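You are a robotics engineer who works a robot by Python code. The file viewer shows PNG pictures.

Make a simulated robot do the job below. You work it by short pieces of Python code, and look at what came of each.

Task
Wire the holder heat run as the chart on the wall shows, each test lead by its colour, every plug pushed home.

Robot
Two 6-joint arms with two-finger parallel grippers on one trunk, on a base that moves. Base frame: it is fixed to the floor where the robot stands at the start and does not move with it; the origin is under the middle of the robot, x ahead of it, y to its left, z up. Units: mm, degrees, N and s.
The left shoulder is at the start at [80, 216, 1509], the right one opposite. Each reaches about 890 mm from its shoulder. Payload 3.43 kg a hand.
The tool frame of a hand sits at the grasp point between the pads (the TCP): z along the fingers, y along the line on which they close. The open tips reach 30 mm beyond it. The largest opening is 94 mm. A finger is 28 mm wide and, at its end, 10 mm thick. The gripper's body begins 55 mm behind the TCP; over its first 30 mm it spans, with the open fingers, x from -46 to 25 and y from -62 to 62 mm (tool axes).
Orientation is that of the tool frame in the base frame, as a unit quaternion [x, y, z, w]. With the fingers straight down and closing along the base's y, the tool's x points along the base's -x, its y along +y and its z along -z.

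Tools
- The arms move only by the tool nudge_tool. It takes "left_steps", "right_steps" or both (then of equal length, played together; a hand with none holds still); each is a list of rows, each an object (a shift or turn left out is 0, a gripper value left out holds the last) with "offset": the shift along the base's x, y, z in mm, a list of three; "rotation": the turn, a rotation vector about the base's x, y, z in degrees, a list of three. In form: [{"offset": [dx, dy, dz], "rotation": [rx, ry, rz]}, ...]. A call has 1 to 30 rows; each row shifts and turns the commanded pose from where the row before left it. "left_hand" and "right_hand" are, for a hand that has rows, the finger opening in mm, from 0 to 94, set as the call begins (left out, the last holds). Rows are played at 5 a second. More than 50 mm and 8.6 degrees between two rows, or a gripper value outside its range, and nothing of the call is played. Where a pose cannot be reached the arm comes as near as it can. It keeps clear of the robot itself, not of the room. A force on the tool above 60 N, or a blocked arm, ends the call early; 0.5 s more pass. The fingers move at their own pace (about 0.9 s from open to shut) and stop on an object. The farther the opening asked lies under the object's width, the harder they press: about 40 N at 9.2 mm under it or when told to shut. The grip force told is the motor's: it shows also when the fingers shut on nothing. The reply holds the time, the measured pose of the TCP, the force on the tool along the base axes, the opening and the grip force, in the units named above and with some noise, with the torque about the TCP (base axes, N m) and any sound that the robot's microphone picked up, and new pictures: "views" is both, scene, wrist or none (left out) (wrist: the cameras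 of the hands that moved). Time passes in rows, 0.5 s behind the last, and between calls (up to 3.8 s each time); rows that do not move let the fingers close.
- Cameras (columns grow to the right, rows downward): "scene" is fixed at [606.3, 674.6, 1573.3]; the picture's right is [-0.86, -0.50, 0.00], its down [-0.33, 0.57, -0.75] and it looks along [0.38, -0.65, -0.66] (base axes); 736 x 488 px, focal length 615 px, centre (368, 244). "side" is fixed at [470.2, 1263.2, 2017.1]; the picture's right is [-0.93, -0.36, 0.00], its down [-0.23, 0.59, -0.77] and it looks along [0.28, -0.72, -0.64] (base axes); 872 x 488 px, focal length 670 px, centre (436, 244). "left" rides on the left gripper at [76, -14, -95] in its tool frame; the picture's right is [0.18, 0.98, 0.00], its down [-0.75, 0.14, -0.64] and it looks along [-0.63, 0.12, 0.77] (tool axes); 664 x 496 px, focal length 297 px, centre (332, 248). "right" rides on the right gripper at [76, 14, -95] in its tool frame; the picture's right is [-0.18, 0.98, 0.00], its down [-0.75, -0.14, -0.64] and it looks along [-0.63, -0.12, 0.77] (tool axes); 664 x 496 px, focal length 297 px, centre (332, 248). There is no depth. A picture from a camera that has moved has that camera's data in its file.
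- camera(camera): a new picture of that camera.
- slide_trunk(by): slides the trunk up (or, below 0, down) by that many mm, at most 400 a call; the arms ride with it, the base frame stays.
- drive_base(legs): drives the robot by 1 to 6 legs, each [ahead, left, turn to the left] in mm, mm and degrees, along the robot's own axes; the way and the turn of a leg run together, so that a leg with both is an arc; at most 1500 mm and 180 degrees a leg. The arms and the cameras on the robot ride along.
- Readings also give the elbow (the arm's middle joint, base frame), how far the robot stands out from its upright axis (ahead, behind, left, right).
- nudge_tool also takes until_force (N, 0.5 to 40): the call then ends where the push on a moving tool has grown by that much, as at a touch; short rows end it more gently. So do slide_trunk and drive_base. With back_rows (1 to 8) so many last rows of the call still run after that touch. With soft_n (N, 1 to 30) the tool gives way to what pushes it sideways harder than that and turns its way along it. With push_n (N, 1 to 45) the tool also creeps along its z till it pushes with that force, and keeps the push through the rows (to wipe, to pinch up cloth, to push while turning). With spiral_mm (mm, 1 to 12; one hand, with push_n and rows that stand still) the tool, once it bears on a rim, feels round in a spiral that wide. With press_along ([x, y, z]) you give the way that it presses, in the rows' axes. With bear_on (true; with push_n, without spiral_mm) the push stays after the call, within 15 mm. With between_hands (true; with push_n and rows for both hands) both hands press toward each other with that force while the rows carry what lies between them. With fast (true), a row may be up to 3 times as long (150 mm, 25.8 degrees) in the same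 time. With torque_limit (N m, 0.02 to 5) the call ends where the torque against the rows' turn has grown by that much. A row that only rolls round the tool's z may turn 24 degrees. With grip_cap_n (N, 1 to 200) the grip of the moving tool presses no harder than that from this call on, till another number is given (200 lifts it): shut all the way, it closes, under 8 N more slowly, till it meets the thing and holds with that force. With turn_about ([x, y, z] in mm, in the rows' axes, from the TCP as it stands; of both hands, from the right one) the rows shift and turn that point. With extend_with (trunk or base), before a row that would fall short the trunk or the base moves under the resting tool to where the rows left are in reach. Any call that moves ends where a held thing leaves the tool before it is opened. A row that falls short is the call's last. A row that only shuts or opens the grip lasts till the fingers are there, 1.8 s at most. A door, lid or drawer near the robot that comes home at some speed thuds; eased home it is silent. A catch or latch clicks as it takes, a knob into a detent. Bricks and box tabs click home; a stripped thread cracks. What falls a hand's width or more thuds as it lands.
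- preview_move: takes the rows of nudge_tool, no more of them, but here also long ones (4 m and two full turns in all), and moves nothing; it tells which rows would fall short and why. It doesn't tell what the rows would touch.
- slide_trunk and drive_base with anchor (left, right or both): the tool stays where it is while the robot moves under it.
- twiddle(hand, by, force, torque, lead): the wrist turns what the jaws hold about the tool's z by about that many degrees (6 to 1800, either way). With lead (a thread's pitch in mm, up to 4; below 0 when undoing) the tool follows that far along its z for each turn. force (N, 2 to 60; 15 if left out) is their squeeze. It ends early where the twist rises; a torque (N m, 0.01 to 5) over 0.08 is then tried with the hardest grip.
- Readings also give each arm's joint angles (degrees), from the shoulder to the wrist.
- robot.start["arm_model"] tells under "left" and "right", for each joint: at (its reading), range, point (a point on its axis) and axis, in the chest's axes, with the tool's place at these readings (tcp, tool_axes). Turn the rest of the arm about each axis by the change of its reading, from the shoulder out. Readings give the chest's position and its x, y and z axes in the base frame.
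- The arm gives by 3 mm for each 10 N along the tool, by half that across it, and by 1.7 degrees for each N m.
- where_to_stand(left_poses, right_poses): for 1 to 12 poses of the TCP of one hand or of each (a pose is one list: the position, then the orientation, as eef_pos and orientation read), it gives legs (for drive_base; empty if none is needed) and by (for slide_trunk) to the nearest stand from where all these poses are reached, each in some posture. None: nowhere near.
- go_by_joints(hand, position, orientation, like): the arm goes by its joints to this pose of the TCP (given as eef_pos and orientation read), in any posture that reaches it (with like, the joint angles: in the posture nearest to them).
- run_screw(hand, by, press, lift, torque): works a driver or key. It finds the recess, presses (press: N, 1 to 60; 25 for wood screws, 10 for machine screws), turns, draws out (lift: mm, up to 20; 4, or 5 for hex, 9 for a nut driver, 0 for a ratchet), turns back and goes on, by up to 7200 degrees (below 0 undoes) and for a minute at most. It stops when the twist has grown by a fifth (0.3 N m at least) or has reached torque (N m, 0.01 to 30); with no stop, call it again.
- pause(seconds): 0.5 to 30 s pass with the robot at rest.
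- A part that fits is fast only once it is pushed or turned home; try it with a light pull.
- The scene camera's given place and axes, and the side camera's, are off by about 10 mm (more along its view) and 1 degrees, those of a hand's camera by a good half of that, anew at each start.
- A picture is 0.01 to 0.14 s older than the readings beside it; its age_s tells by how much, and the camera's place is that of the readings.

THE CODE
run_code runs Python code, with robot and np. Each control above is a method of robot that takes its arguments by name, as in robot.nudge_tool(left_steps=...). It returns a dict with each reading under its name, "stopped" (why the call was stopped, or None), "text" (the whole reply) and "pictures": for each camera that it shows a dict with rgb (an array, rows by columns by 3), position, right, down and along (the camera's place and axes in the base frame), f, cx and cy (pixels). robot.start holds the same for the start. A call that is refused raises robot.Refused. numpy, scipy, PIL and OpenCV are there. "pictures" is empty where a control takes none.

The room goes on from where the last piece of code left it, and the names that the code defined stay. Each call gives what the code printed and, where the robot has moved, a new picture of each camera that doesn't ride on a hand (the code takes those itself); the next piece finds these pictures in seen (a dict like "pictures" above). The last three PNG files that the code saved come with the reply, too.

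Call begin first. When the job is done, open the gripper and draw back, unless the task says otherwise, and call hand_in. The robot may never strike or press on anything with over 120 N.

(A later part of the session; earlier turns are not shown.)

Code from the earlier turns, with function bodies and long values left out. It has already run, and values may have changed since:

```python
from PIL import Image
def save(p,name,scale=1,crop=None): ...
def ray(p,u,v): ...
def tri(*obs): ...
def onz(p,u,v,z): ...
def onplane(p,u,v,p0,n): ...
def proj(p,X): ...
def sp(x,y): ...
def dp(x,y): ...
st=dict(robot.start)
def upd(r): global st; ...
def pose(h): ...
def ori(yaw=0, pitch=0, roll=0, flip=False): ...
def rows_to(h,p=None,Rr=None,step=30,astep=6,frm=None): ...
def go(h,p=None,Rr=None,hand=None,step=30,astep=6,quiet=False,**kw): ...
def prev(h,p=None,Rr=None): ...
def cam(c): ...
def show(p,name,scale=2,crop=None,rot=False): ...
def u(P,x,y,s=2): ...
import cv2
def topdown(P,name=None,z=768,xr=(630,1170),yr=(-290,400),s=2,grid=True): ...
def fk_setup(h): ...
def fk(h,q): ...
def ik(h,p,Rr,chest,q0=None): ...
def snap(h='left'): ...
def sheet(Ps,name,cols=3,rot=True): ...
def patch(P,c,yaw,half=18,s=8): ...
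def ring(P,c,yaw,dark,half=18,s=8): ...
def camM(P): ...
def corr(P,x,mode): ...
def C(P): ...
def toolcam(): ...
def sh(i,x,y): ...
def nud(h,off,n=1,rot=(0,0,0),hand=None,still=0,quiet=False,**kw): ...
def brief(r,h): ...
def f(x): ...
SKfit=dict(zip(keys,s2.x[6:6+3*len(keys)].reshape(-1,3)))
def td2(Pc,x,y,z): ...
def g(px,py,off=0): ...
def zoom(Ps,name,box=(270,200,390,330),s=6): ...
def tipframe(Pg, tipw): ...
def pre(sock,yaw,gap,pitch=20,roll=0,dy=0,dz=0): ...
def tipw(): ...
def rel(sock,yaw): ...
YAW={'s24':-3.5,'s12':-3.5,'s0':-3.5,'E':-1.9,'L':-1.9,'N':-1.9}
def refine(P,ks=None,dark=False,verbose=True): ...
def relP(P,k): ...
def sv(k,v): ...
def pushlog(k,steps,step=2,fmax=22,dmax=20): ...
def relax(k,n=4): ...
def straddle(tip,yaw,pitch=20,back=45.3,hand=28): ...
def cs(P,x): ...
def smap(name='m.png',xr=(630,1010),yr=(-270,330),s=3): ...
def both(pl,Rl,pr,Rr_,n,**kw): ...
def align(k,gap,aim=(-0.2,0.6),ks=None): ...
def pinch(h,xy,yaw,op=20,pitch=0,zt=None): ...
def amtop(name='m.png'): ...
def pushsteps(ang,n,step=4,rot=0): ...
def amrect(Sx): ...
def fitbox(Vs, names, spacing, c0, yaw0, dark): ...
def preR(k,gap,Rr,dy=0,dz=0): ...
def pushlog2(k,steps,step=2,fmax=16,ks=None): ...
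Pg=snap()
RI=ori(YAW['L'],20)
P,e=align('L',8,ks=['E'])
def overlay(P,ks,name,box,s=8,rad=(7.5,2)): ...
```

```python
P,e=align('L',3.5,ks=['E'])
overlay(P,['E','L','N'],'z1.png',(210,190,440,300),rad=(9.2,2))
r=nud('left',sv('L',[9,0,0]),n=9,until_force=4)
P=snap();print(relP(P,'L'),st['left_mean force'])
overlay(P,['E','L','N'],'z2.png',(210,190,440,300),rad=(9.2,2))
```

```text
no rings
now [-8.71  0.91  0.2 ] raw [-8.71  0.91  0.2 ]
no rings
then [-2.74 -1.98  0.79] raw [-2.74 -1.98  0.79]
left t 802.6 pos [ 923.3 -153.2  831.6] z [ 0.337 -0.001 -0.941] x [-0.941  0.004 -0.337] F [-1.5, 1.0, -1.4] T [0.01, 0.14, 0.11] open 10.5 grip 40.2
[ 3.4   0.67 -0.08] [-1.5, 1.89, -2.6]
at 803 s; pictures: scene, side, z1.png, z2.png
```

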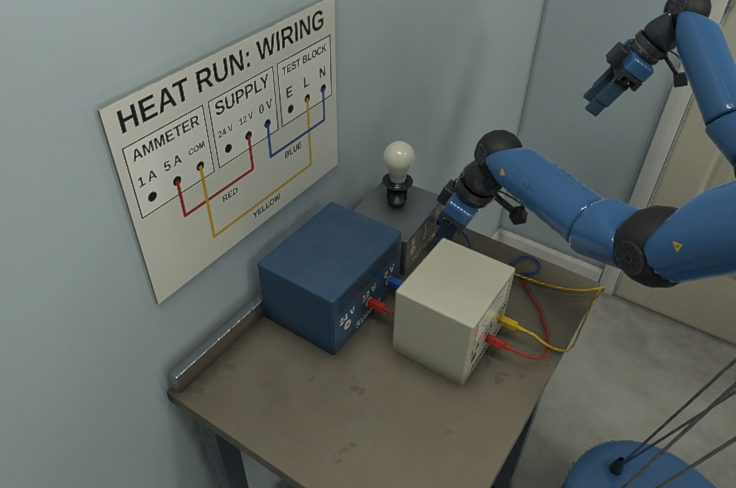

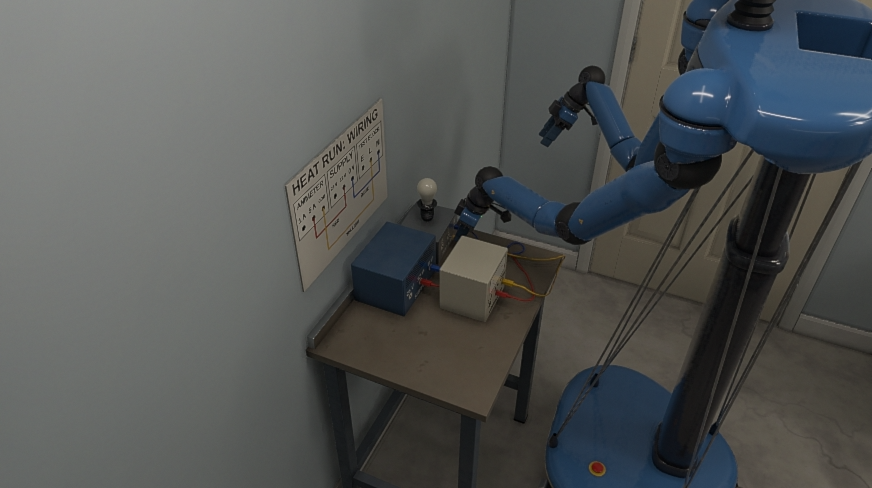

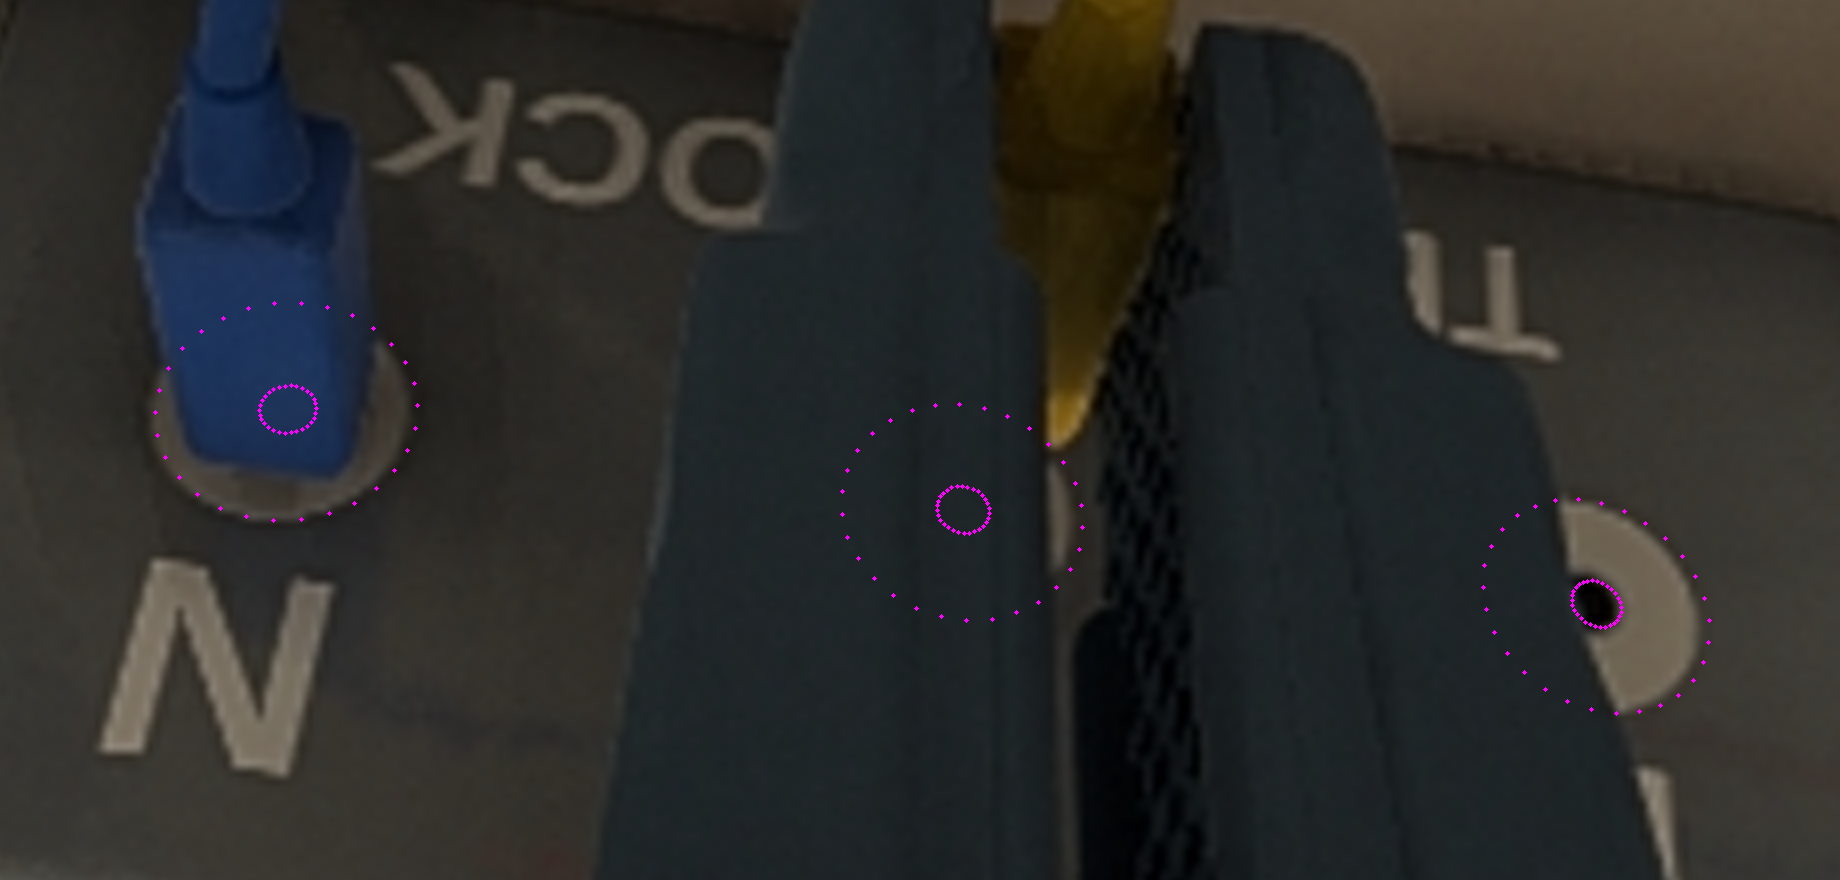

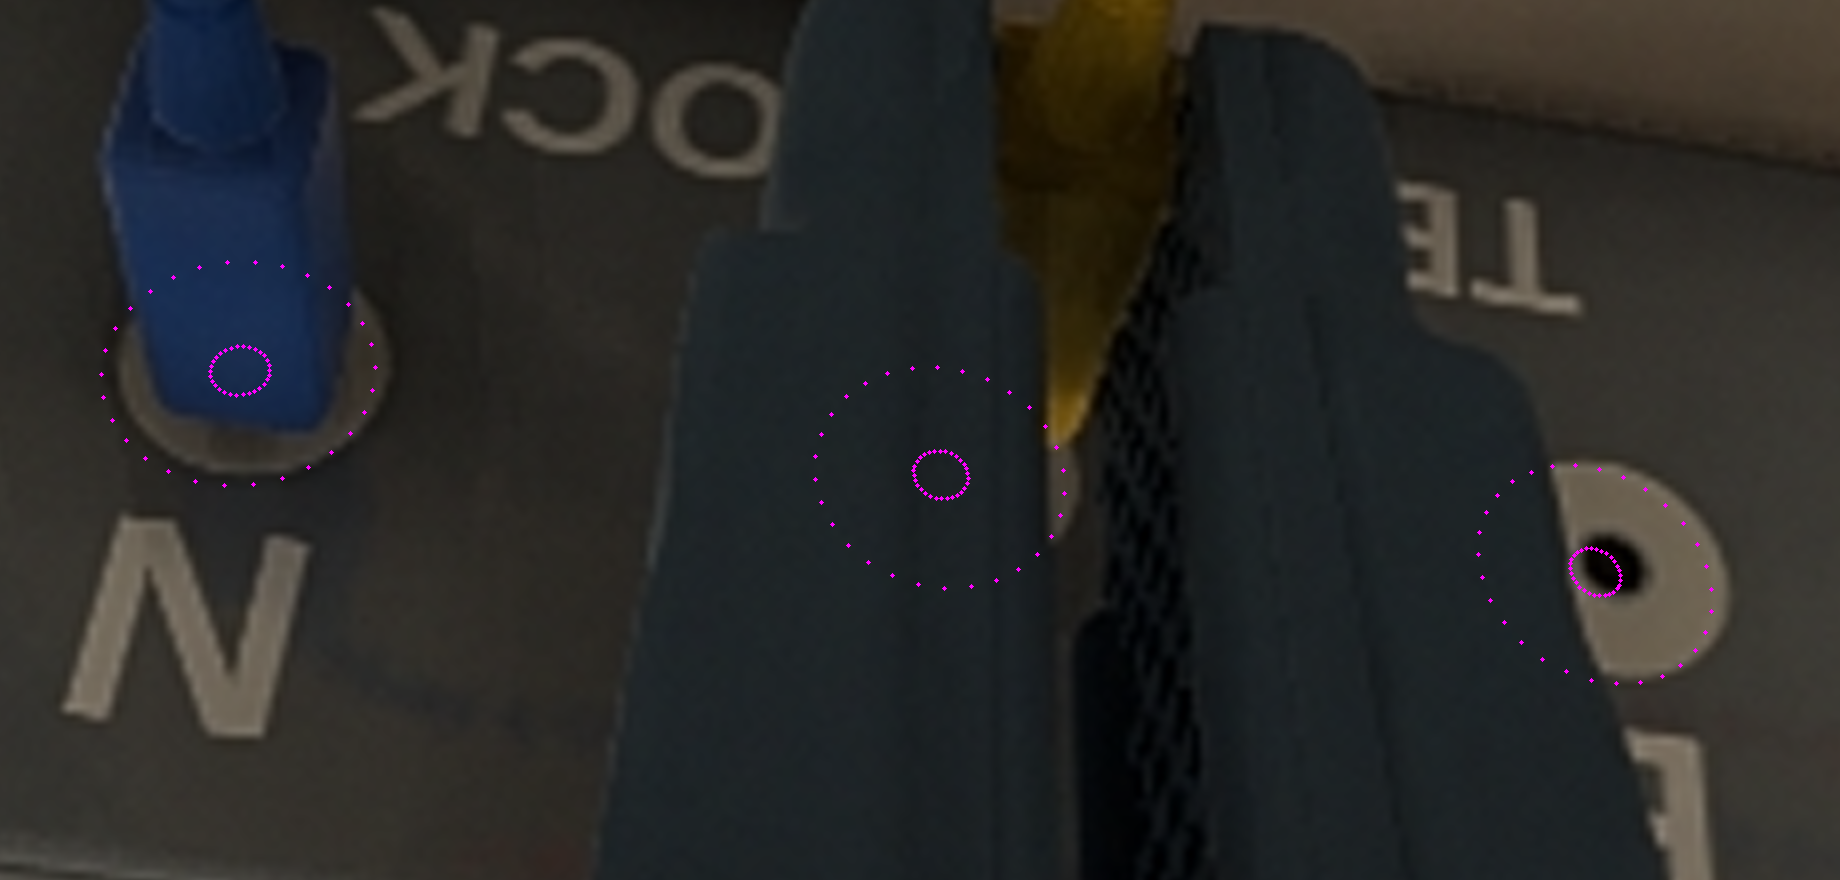

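```python
nud('left',sv('L',[0,0.35,-0.3]),n=1,still=2)
P=pushlog2('L',12,fmax=13,ks=['E'])
overlay(P,['E','L','N'],'z2.png',(200,170,450,300),rad=(9.2,2),s=7)
```

```text
left t 803.8 pos [ 925.5 -153.6  832.2] z [ 0.339 -0.007 -0.941] x [-0.941  0.007 -0.339] F [-1.4, 0.3, -2.3] T [0.0, 0.18, -0.01] open 10.5 grip 40.4
   > left_mean force: [-1.57, 0.56, -2.15]
   > right_mean force: [-0.05, 0.1, 0.22]
no rings
[6.4 1.  0.5] [-4.2 -0.1 -3.6] 10.5 R [-0.29, -0.29, 0.1] []
no rings
[ 8.2  0.3 -0.1] [-2.6  1.6 -2.9] 10.5 R [-0.28, 0.15, 0.19] []
no rings
[10.2 -0.   0.1] [-2.7  0.  -3.6] 10.5 R [-0.13, -0.09, -0.21] []
no rings
[11.8  0.6  0.2] [-5.1  0.4 -2.6] 10.5 R [0.28, 0.09, -0.07] []
no rings
[13.2  0.6  1.4] [-6.6  0.7 -3. ] 10.5 R [0.47, 0.16, 0.39] []
[13.2 -0.5  0. ] [-9.5  0.3 -1.2] 10.5 R [0.18, 0.17, 0.3] []
[13.6 -0.6  0.2] [-12.    0.3  -2.5] 10.5 R [-0.06, -0.12, 0.25] []
[17.2 -0.4  0.1] [-8.7  1.8 -1.4] 10.5 R [-0.19, -0.02, 0.04] ['heard: snap']
[17.6 -0.4  0.2] [-9.8  1.6 -2.5] 10.5 R [0.33, 0.19, -0.65] []
[17.2 -0.6  0.5] [-15.    0.4   0.1] 10.5 R [-0.04, -0.32, -0.12] []
at 818 s; pictures: scene, side, z2.png
```

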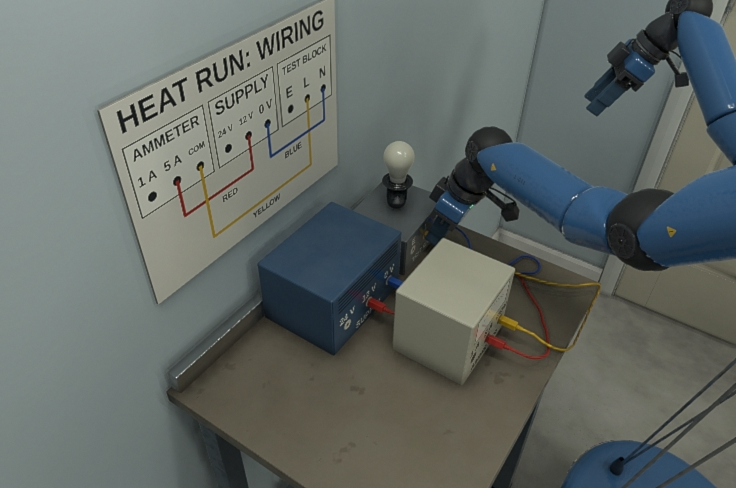

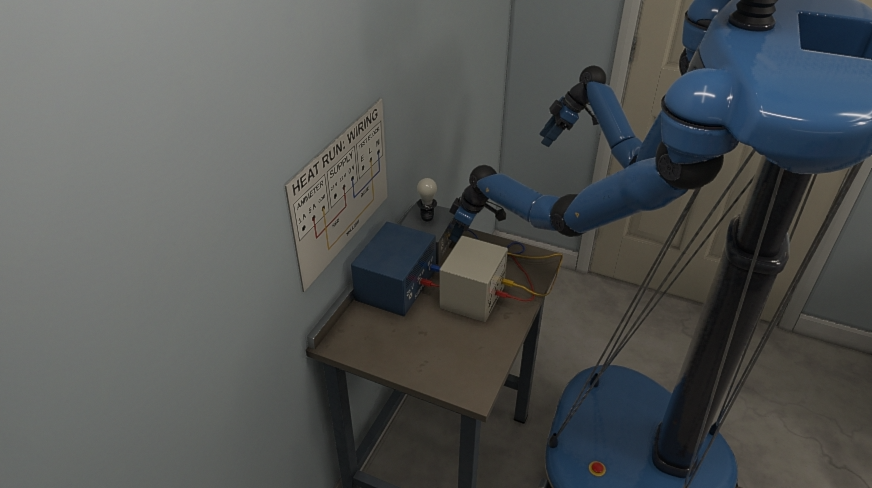

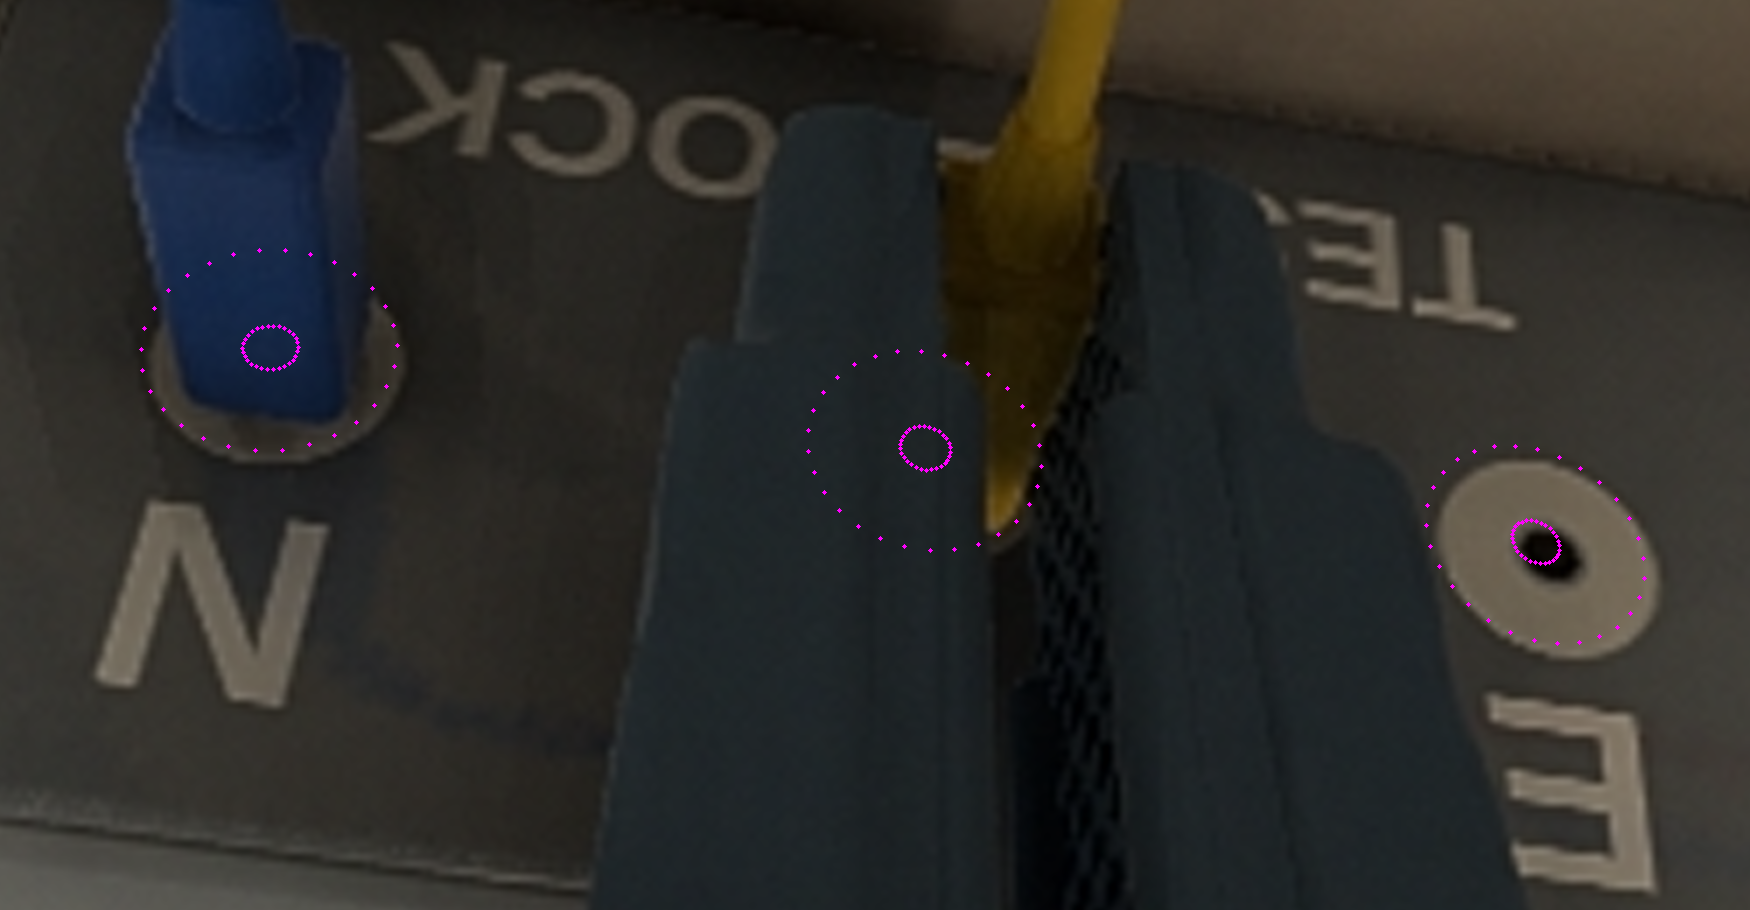

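```python
relax('L',3)
nud('left',[0,0,0],hand=26,still=3)
P0=snap()
r=nud('left',[-25,0,45],n=6,until_force=4)
P=snap();show(P,'p.png',1.5)
overlay(P0,['E','L','N'],'z2.png',(200,170,450,300),rad=(9.2,2),s=7)
```

```text
relax [-5.91, 0.45, -2.31]
relax [-1.35, 0.66, -2.6]
relax [-1.14, 0.66, -2.46]
left t 822.5 pos [ 937.3 -153.4  833.9] z [ 0.347 -0.001 -0.938] x [-0.938  0.006 -0.347] F [-0.2, -0.6, -0.1] T [0.0, 0.01, 0.0] open 26.0 grip 0.0
   > left_mean force: [-0.38, 0.22, -0.91]
   > right_mean force: [0.09, -0.23, -0.13]
left t 825.6 pos [ 911.8 -154.5  876.9] z [ 0.347 -0.001 -0.938] x [-0.938  0.006 -0.347] F [-0.1, -0.2, -0.3] T [0.0, 0.03, 0.04] open 26.0 grip 0.1
at 826 s; pictures: scene, side, p.png, z2.png
```

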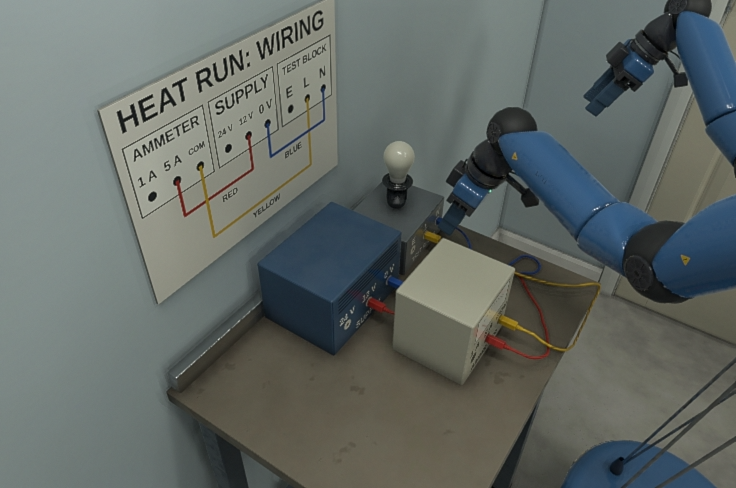

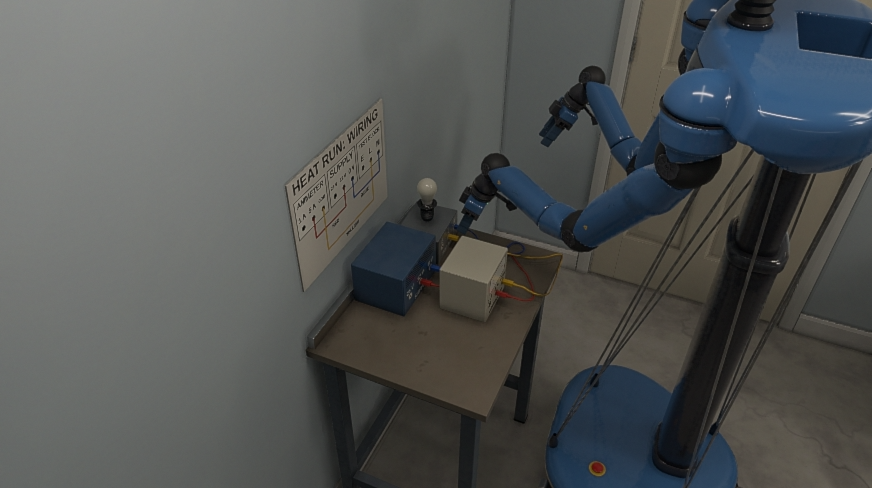

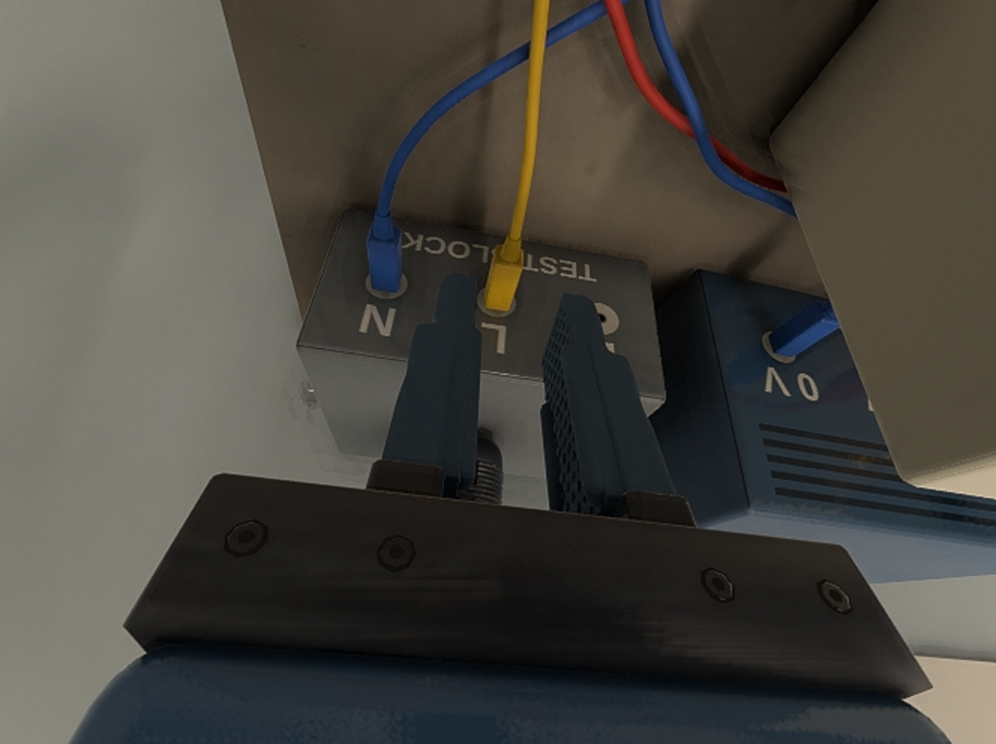

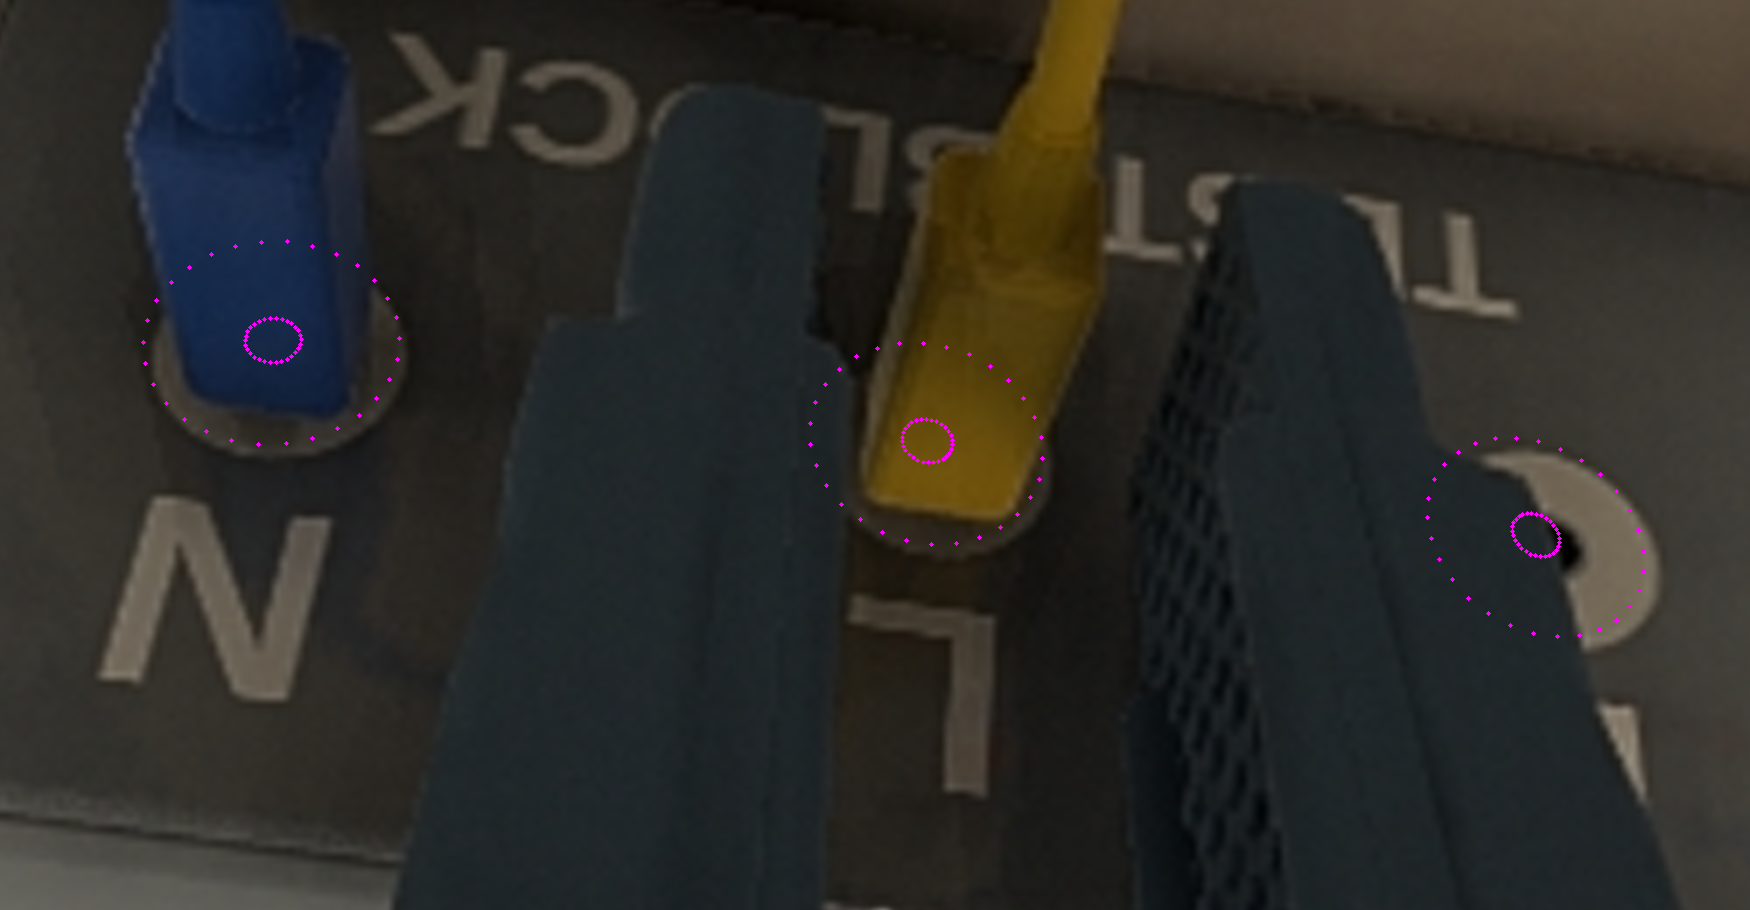

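```python
r=go('left',[850,-150,940],ori(0,26),hand=94,until_force=5)
P1=snap()
r=go('left',[850,-100,990],ori(0,30),until_force=5)
print(st['chest position'])
print(robot.preview_move(left_steps=rows_to('left',[990,25,985],ori(0,8),30,6))['text'])
```

```text
left t 830.0 pos [ 849.4 -147.4  939.2] z [ 0.431 -0.005 -0.902] x [-0.902  0.005 -0.431] F [0.4, 0.1, -0.2] T [0.03, 0.02, 0.02] open 93.6 grip 0.1
left t 833.8 pos [ 850.5 -101.9  990.9] z [ 0.506  0.005 -0.863] x [-0.863 -0.003 -0.506] F [0.3, -0.5, 0.5] T [0.0, 0.0, 0.02] open 93.6 grip 0.0
[328.7, -69.4, 1372.1]
every row is in reach
at 834 s; pictures: scene, side
```

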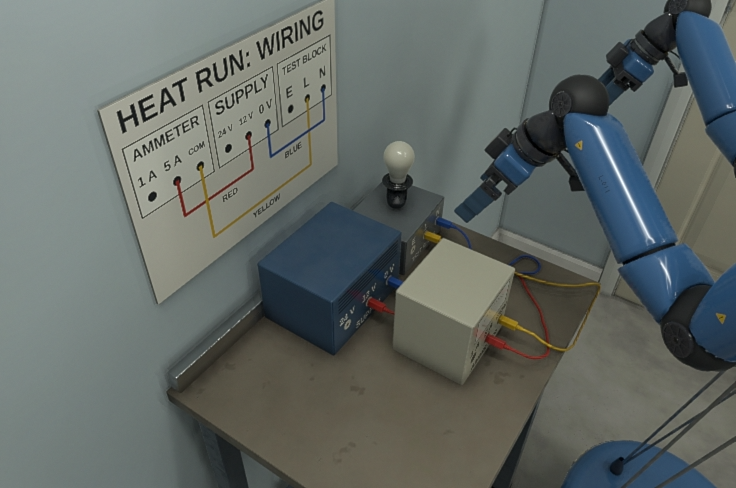

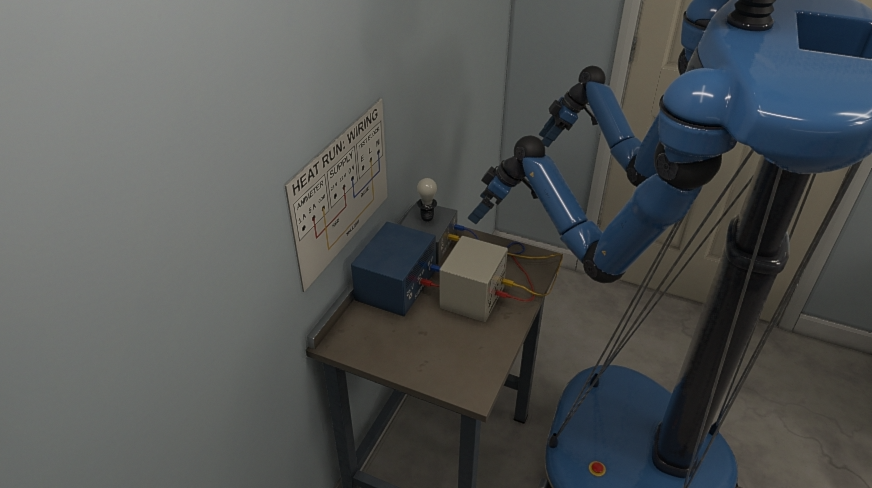

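```python
r=go('left',[890,20,990],ori(0,22),until_force=5)
r=go('left',[990,25,975],ori(0,6),until_force=5)
P=snap();Pchk=P
show(P,'p.png',2)
topdown(C(P),'b.png',z=807,xr=(880,1000),yr=(-240,110),s=5,grid=False)
```

```text
left t 839.3 pos [890.4  21.5 989.1] z [ 0.375  0.    -0.927] x [-0.927  0.    -0.375] F [0.7, -0.5, 0.2] T [-0.02, 0.0, -0.03] open 93.6 grip 0.0
left t 843.8 pos [988.9  24.  975.8] z [ 0.098 -0.004 -0.995] x [-0.995  0.002 -0.098] F [0.2, -0.4, 0.7] T [0.02, 0.03, -0.02] open 93.6 grip 0.1
at 844 s; pictures: scene, side, p.png, b.png
```

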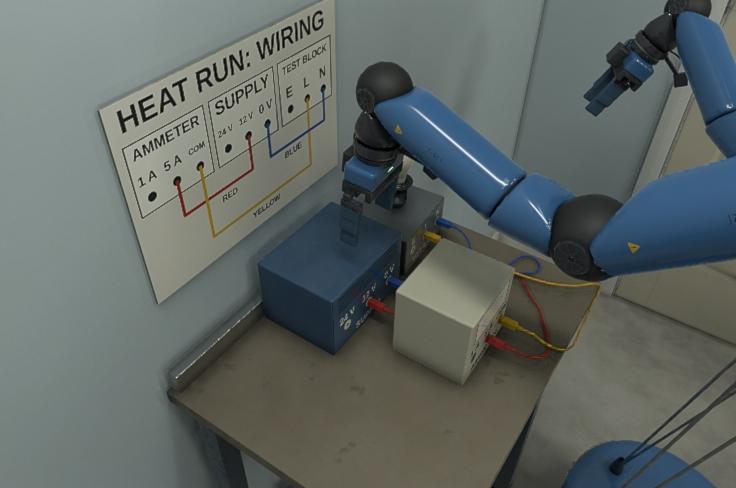

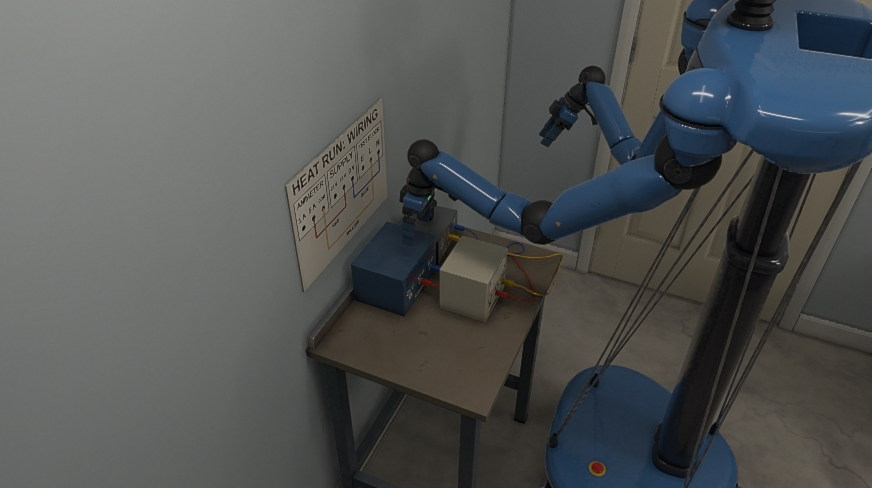

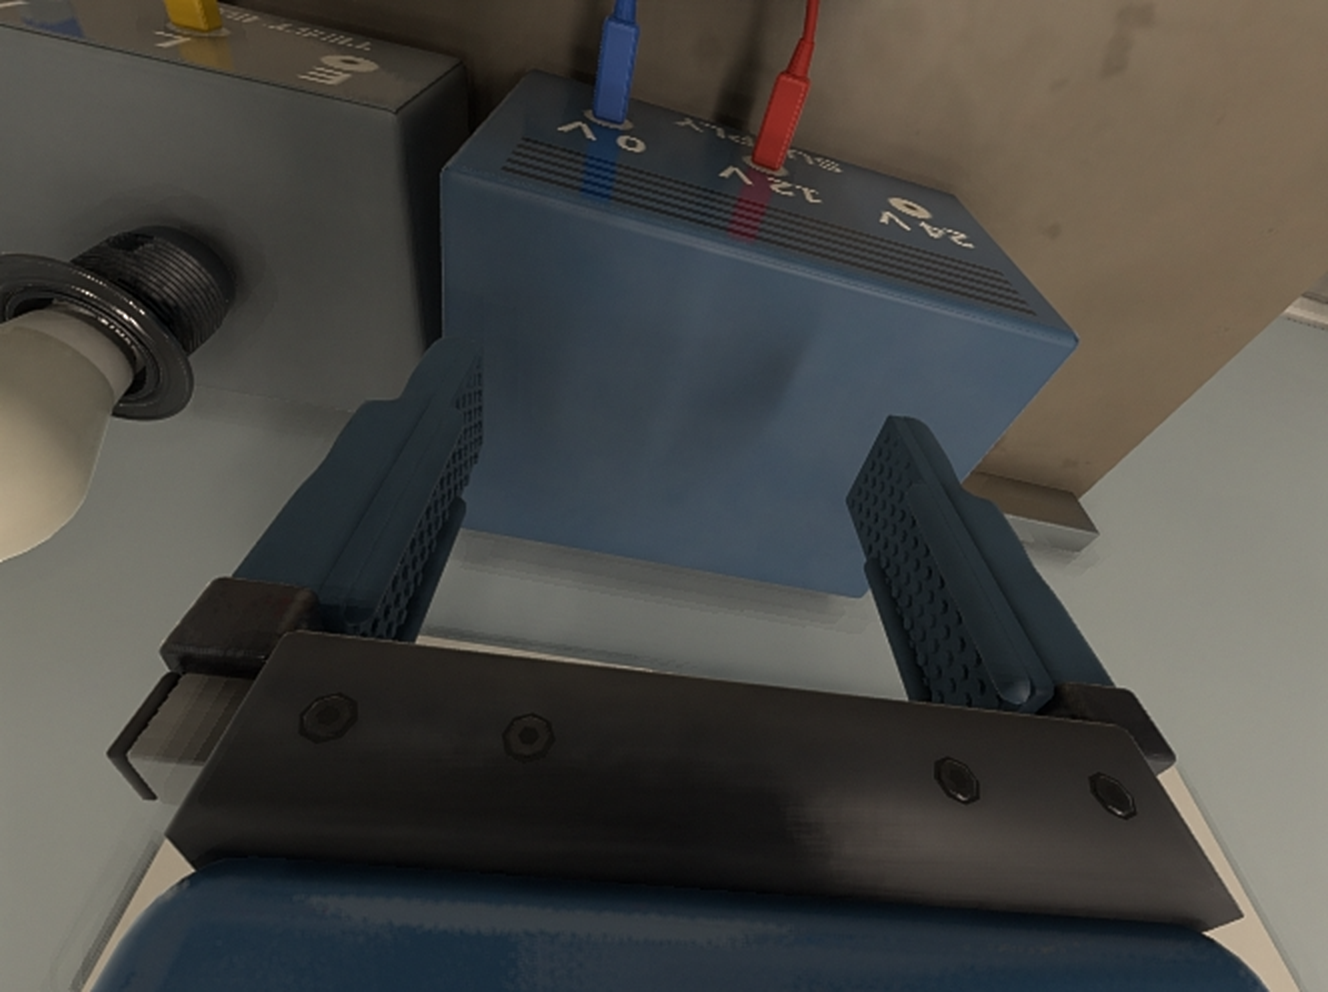

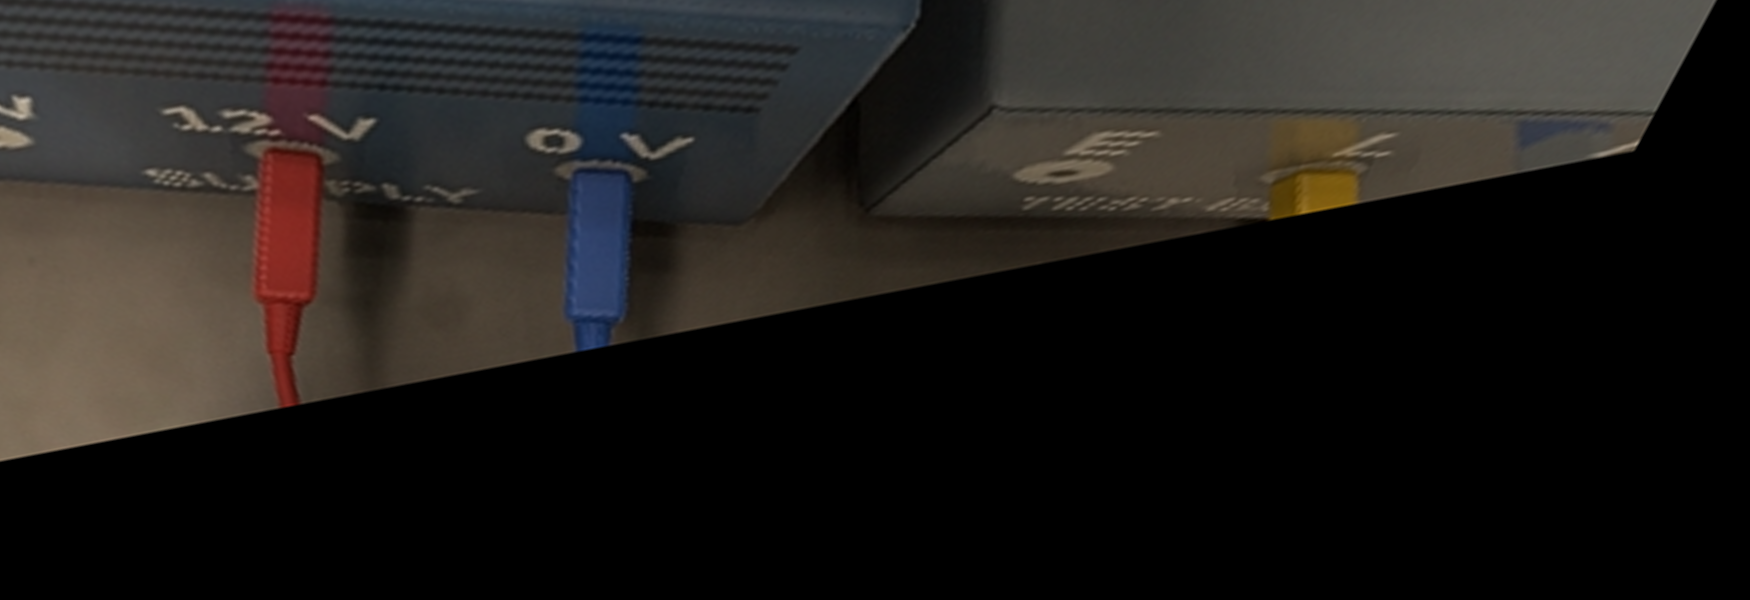

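```python
r=go('left',[880,25,995],ori(0,22),until_force=5)
r=go('left',[745,10,975],ori(0,26),until_force=5)
P=snap();show(P,'p.png',2)
topdown(C(P),'b.png',z=807,xr=(690,810),yr=(-80,120),s=7,grid=False)
r=go('left',[730,-120,1040],ori(0,45),until_force=5)
S=cam('scene')
print(amrect(S))
show(S,'s.png',2,rot=False)
```

```text
left t 849.1 pos [880.1  27.  996.2] z [ 0.373 -0.001 -0.928] x [-0.928  0.004 -0.373] F [1.4, 0.5, 0.4] T [-0.01, 0.01, 0.01] open 93.6 grip 0.0
left t 855.1 pos [745.5   7.8 976.5] z [ 0.442  0.002 -0.897] x [-0.897 -0.008 -0.442] F [0.2, -0.7, -0.5] T [0.01, 0.01, 0.01] open 93.6 grip 0.0
left t 861.9 pos [ 732.2 -118.  1040.2] z [ 0.706 -0.002 -0.708] x [-0.708 -0.001 -0.706] F [0.3, 0.7, -0.2] T [0.04, 0.02, -0.01] open 93.6 grip 0.1
(833.8, 18.7, array([149., 128.]), 3.0)
at 862 s; pictures: scene, side, p.png, b.png, s.png
```

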